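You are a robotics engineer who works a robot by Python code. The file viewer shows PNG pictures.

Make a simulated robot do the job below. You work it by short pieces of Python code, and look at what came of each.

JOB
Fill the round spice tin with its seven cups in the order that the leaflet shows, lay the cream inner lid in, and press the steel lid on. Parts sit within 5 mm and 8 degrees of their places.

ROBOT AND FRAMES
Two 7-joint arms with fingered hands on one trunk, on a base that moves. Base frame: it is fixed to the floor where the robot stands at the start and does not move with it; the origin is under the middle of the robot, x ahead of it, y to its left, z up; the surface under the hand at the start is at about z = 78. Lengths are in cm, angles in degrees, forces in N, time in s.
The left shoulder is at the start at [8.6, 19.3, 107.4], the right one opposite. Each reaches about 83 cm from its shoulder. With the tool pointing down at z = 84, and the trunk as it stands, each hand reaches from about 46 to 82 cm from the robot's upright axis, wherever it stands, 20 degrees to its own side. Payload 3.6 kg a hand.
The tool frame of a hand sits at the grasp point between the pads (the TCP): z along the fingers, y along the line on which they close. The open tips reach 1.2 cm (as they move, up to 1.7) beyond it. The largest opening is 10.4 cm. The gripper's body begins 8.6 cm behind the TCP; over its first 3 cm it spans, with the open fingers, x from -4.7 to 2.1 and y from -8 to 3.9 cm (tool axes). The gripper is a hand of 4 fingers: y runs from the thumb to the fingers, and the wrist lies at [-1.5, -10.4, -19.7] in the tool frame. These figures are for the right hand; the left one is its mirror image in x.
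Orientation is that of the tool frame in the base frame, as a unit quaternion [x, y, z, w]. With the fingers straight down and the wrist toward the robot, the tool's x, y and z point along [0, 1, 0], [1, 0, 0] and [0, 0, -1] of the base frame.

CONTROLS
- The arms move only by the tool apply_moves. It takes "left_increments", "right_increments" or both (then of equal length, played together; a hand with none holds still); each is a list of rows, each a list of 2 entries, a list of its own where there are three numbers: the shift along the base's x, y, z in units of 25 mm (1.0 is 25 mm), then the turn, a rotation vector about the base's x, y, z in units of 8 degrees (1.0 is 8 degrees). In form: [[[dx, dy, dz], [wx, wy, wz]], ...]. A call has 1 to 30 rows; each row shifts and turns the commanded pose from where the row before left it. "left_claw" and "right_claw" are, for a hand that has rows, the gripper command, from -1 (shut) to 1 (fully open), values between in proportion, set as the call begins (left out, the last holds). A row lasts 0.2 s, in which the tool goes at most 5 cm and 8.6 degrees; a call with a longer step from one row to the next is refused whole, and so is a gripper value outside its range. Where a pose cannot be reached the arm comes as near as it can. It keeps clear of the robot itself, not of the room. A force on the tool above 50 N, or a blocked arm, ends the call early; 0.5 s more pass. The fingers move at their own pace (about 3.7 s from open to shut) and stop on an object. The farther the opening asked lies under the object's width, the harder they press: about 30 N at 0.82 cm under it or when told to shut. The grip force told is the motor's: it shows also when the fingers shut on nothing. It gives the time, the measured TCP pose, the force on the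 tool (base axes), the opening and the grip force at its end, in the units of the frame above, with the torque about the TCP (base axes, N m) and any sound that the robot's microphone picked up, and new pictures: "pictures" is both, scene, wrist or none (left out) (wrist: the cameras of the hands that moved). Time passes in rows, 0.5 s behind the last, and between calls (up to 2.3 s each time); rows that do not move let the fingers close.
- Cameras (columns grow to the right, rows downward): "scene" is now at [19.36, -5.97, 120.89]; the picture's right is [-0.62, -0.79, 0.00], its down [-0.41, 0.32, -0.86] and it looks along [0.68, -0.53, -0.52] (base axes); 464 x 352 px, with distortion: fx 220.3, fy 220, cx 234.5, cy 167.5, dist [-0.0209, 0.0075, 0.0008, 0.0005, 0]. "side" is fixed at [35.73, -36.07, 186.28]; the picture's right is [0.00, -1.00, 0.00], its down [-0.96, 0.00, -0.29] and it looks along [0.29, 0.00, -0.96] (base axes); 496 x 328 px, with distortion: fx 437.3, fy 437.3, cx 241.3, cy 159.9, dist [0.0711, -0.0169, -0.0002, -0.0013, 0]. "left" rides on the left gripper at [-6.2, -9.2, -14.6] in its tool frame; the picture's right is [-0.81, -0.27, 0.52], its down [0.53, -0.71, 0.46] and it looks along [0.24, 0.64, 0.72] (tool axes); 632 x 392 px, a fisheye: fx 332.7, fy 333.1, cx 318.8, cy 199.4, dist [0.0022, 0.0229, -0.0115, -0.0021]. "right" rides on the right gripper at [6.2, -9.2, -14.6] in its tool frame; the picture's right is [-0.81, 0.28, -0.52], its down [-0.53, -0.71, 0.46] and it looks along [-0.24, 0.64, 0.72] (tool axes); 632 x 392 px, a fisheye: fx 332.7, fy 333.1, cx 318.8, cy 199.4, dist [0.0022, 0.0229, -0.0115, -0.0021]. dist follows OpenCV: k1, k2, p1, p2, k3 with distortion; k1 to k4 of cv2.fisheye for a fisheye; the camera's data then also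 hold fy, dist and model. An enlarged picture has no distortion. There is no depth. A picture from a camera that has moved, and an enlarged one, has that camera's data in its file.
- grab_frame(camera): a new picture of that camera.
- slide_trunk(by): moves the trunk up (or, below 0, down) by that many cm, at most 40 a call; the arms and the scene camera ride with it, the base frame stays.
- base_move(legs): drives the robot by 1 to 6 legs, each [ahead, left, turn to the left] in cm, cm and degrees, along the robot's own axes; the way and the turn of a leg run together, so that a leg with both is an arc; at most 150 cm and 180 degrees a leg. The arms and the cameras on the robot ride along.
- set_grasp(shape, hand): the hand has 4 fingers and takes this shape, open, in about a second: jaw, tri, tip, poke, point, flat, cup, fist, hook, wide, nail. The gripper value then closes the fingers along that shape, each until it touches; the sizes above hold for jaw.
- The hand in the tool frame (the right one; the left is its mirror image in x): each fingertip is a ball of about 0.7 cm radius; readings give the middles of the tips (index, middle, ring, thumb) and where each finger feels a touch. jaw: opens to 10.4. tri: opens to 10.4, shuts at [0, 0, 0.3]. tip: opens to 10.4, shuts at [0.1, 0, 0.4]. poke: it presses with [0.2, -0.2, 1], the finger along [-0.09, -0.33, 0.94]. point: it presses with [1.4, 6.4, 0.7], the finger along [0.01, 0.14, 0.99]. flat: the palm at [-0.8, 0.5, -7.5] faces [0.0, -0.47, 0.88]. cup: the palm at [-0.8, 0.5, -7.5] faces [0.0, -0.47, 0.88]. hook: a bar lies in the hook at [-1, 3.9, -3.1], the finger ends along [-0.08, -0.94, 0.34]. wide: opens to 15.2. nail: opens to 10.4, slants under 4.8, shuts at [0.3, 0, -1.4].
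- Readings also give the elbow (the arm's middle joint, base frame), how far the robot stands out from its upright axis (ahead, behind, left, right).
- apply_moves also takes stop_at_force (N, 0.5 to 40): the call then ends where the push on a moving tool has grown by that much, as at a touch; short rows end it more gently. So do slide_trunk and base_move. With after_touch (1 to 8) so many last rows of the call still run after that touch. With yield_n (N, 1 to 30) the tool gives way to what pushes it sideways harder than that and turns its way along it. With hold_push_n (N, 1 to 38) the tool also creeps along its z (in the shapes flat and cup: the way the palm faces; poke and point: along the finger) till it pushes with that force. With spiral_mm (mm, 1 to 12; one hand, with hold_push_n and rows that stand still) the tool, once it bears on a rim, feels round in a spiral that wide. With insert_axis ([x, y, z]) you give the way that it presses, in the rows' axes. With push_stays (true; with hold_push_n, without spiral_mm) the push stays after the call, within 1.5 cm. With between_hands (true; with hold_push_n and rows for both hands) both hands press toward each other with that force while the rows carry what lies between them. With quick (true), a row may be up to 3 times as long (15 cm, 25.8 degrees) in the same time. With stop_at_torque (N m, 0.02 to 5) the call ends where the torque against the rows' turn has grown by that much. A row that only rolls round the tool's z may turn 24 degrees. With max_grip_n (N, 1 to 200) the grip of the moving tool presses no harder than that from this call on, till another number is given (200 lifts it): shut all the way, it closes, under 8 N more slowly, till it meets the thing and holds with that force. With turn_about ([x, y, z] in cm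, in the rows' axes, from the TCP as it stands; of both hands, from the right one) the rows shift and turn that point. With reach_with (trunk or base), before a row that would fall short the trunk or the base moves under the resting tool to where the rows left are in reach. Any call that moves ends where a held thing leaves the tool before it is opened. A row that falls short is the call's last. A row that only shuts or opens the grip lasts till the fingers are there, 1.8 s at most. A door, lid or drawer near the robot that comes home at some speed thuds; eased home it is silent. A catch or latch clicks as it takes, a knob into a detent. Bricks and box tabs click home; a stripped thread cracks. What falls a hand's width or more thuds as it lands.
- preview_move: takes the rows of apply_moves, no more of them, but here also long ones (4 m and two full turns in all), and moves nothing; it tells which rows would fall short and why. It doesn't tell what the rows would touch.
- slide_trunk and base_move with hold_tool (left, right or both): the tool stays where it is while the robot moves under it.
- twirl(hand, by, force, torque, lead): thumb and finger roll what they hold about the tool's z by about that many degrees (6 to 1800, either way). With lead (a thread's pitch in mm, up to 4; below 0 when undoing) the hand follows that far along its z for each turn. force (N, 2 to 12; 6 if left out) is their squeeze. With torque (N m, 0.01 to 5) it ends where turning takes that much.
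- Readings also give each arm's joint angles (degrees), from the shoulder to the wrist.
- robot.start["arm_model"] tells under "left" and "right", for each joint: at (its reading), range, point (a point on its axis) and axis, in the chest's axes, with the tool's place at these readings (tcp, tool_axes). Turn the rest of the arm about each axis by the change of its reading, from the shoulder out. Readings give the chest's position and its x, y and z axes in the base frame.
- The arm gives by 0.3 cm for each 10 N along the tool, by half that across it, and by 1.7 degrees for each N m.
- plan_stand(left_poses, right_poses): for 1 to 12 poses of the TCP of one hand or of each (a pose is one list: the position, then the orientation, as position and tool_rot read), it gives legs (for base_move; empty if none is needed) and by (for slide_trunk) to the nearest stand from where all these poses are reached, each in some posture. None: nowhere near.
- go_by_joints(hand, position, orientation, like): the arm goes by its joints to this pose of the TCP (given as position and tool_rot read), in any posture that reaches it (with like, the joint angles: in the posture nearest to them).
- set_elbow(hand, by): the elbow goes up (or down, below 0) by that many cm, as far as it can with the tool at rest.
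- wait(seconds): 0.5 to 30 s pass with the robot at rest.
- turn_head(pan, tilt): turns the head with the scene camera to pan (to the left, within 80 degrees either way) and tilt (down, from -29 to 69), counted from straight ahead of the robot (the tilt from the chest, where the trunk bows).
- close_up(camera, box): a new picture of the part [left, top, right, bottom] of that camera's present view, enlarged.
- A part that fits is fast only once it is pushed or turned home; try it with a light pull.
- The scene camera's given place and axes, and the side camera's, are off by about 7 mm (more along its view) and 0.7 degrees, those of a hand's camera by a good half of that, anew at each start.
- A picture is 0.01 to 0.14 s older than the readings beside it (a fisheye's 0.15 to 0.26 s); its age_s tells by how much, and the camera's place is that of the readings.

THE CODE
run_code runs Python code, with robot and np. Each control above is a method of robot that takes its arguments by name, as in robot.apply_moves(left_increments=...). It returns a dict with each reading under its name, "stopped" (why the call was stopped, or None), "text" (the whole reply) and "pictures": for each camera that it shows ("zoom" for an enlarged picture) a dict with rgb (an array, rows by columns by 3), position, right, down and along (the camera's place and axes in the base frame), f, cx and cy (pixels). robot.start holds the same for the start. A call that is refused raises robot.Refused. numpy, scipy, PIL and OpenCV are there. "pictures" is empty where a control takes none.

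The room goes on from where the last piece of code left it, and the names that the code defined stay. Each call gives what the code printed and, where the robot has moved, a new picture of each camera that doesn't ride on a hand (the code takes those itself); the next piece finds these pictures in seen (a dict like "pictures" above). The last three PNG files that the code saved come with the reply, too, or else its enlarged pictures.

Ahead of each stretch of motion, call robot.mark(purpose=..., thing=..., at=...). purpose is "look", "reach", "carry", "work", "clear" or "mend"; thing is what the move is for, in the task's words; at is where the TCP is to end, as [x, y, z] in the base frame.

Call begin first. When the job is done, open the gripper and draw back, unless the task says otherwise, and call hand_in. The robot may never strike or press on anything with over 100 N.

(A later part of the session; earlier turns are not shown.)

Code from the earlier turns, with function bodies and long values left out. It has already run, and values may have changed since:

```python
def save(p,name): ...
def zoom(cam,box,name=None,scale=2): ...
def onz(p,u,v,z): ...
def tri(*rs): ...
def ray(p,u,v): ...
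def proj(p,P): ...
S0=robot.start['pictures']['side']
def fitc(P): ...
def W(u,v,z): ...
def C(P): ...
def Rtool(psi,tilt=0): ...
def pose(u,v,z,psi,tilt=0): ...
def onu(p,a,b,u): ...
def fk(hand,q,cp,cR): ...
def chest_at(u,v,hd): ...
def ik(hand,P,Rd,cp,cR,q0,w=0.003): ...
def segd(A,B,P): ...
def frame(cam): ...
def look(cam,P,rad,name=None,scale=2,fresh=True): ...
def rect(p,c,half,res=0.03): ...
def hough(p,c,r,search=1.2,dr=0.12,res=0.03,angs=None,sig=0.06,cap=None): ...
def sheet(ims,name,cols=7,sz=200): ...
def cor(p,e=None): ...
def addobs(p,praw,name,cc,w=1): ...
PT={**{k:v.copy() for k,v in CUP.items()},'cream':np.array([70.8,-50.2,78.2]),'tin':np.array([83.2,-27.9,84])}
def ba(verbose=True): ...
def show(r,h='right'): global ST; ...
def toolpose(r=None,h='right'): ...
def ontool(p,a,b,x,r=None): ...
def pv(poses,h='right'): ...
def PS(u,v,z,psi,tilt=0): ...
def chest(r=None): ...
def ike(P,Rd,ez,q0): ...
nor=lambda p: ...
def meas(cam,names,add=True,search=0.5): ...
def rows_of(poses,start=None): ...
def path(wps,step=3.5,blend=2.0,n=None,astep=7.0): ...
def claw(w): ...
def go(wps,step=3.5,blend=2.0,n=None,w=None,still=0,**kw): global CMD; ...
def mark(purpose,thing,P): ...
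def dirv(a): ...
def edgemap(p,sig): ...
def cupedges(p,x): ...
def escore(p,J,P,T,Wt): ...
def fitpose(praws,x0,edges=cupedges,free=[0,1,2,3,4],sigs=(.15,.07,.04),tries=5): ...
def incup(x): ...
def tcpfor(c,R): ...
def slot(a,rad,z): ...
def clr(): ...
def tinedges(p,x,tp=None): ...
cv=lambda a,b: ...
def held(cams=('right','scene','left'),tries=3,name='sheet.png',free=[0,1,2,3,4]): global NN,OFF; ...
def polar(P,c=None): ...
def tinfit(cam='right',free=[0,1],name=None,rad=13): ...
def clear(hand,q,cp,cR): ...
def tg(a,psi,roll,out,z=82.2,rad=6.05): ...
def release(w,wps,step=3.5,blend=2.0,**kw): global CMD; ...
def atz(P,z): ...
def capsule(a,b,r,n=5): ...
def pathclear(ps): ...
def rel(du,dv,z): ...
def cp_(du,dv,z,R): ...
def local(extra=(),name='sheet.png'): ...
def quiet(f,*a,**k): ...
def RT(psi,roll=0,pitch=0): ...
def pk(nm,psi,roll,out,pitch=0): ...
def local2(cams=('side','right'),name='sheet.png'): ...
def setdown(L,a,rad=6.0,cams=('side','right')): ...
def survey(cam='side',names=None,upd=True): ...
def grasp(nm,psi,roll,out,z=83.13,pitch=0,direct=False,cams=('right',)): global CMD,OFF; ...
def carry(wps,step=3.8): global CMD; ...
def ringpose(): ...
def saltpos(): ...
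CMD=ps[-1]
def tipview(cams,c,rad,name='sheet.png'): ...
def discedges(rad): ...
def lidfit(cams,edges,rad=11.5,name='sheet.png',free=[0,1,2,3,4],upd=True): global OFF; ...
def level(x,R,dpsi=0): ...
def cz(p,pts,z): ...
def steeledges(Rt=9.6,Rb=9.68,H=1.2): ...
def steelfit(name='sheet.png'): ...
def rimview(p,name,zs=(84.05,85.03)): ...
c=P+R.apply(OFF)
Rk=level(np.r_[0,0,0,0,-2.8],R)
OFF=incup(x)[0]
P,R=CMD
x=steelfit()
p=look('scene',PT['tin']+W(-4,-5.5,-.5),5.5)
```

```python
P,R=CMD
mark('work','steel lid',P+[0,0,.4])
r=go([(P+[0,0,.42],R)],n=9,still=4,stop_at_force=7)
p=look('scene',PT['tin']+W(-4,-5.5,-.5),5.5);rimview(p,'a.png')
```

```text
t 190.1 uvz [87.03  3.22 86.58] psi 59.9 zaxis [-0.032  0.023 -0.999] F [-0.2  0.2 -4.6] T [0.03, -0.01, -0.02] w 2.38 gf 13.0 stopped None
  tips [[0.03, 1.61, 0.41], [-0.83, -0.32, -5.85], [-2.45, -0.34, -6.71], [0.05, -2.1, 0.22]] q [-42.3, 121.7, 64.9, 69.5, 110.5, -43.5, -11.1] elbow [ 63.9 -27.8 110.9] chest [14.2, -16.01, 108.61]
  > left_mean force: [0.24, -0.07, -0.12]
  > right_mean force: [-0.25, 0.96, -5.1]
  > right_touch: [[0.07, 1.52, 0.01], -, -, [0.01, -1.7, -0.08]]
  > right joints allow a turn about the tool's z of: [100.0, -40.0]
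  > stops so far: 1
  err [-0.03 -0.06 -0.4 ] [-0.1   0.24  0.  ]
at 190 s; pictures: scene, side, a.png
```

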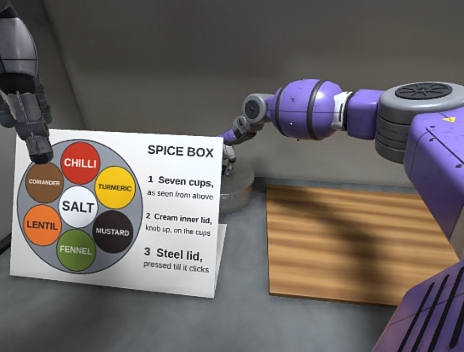

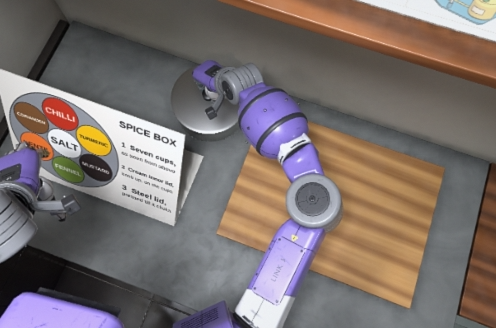

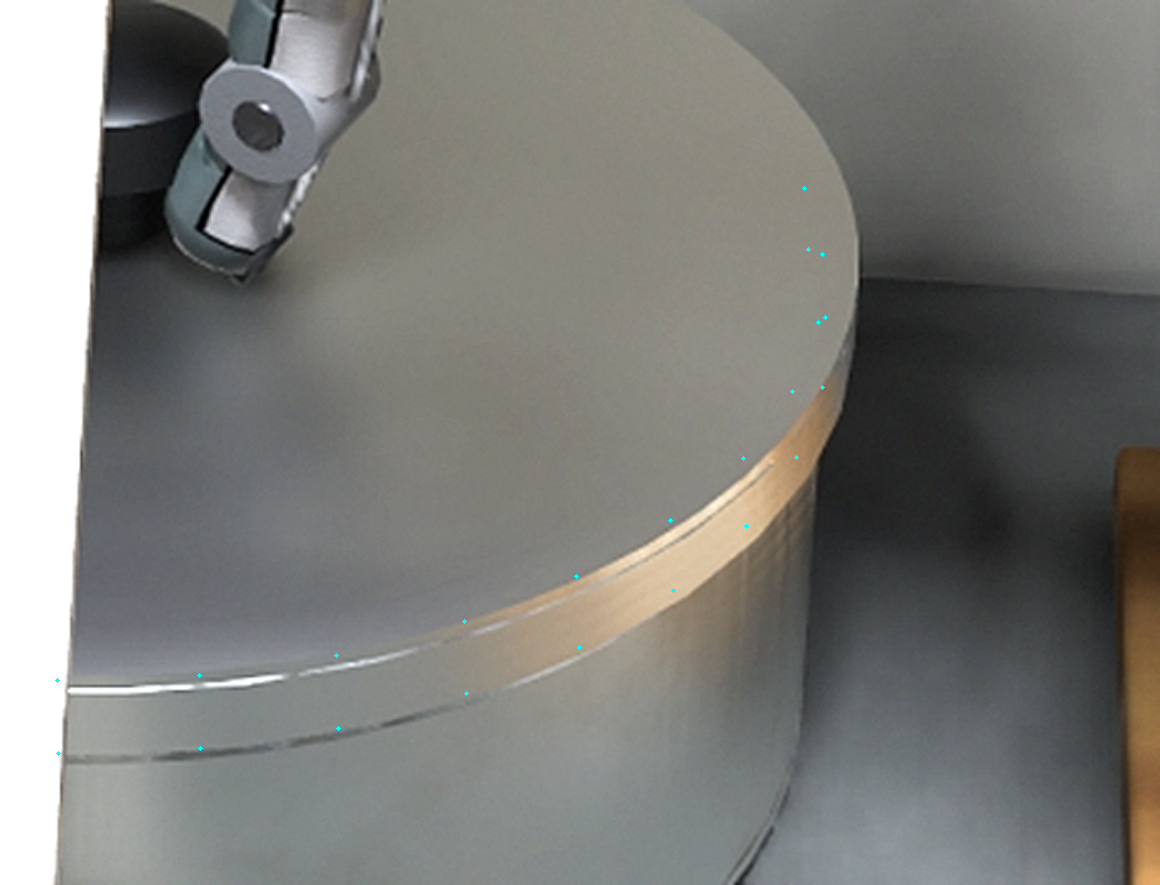

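```python
P,R=CMD;END=W(66,-32,100)
mark('clear','steel lid',END)
r=go([(P-[0,0,.28],R)],n=2)
P,R=CMD;start=CMD
ps=[(P,R),(P,R),(P+[0,0,.4],R),(P+[0,0,1.5],R)];CMD=ps[-1]
wps=[(atz(P+W(0,-.5,0),91),R),(W(83,-10,94),RT(55)),(END,RT(40))]
ps+=path(wps,4);CMD=start;pathclear(ps);txt=pv(ps);print(txt)
if txt.startswith('every') and 'pop' not in r['text']:
    r=robot.apply_moves(right_increments=rows_of(ps),right_claw=claw(7.0));CMD=ps[-1];show(r)
    prs=[look(k,PT['tin']-[0,0,1],11.5) for k in('right','scene','side')]
    xx,s,im=fitpose(prs,np.r_[atz(PT['tin'],85.4),0,0],edges=steeledges(9.6,9.66),tries=2,sigs=(.12,.06,.03));print(C(xx[:3]).round(2),xx[3:].round(2))
    sheet([np.clip(p['rgb']*1.3,0,255).astype(np.uint8) for p in prs],'sheet.png',3,560)
    cur=frame('side')['rgb'];sheet([S0['rgb'],cur],'a.png',2,600)
```

```text
t 190.5 uvz [87.04  3.22 86.58] psi 60.0 zaxis [-0.028  0.024 -0.999] F [-1.1 -0.4 -1.1] T [-0.02, 0.05, -0.01] w 2.38 gf 13.3 stopped None
  tips [[0.03, 1.61, 0.41], [-0.83, -0.32, -5.85], [-2.45, -0.34, -6.71], [0.05, -2.1, 0.22]] q [-42.4, 121.7, 65.0, 69.4, 110.6, -43.4, -11.2] elbow [ 64.1 -27.9 110.6] chest [14.17, -16.0, 108.61]
  > right_touch: [[0.12, 1.44, 0.06], -, -, [-0.07, -1.81, -0.04]]
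  > right joints allow a turn about the tool's z of: [100.0, -40.0]
  > stops so far: 1
  err [-0.02 -0.06 -0.12] [ 0.  -0.   0.1]
  path clearance leaflet 4.5 tin 5.9
every row is in reach
right fingertips at the last pose, as now bent (base frame): [[52.0, -52.7, 99.5], [50.5, -54.2, 105.8], [51.0, -55.8, 106.5], [48.5, -53.9, 99.7]]
t 195.7 uvz [ 66.05 -32.18  99.86] psi 40.2 zaxis [-0.004  0.001 -1.   ] F [-1.2 -0.8 -0.5] T [0.02, 0.02, 0.01] w 6.97 gf 0.1 stopped None
  tips [[0.04, 4.24, 0.4], [-0.97, -0.42, -4.79], [-2.48, -0.71, -5.49], [-0.05, -4.25, 0.28]] q [-15.5, 54.6, 100.4, 124.4, 93.7, -102.2, 2.3] elbow [ 43.6 -50.8  97.7] chest [14.22, -16.08, 108.68]
  > right joints allow a turn about the tool's z of: [80.0, -90.0]
  > stops so far: 1
[87.23  3.14 85.35] [-0.1  -0.61]
at 196 s; pictures: scene, side, sheet.png, a.png
```

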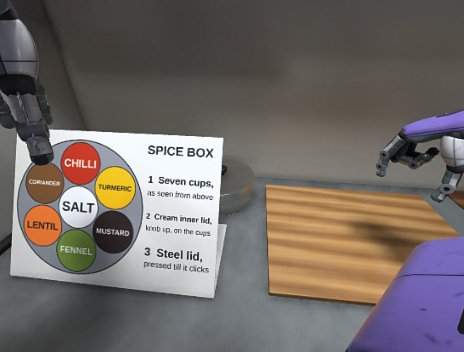

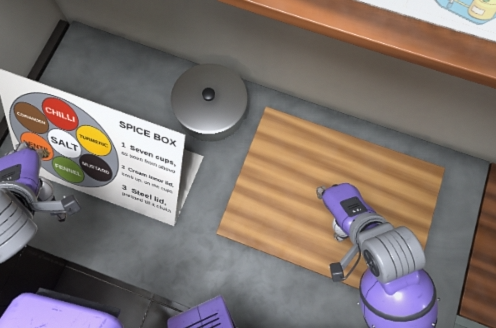

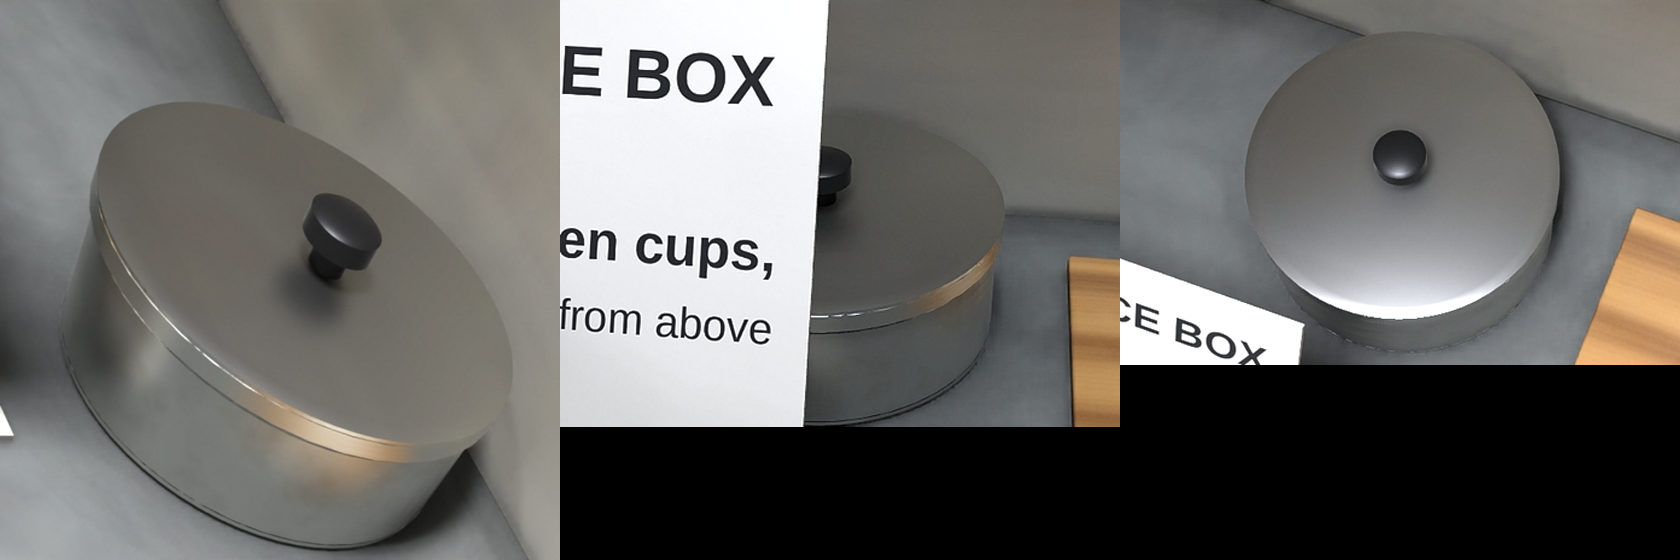

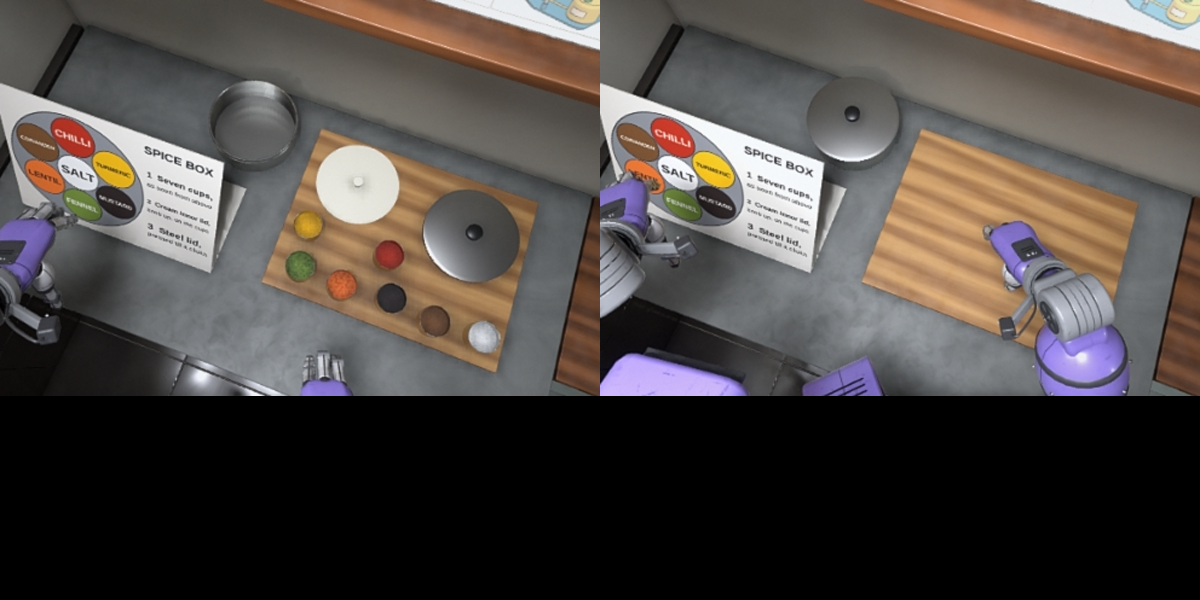

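Request:
hand_in()

```text
Handed in.
```

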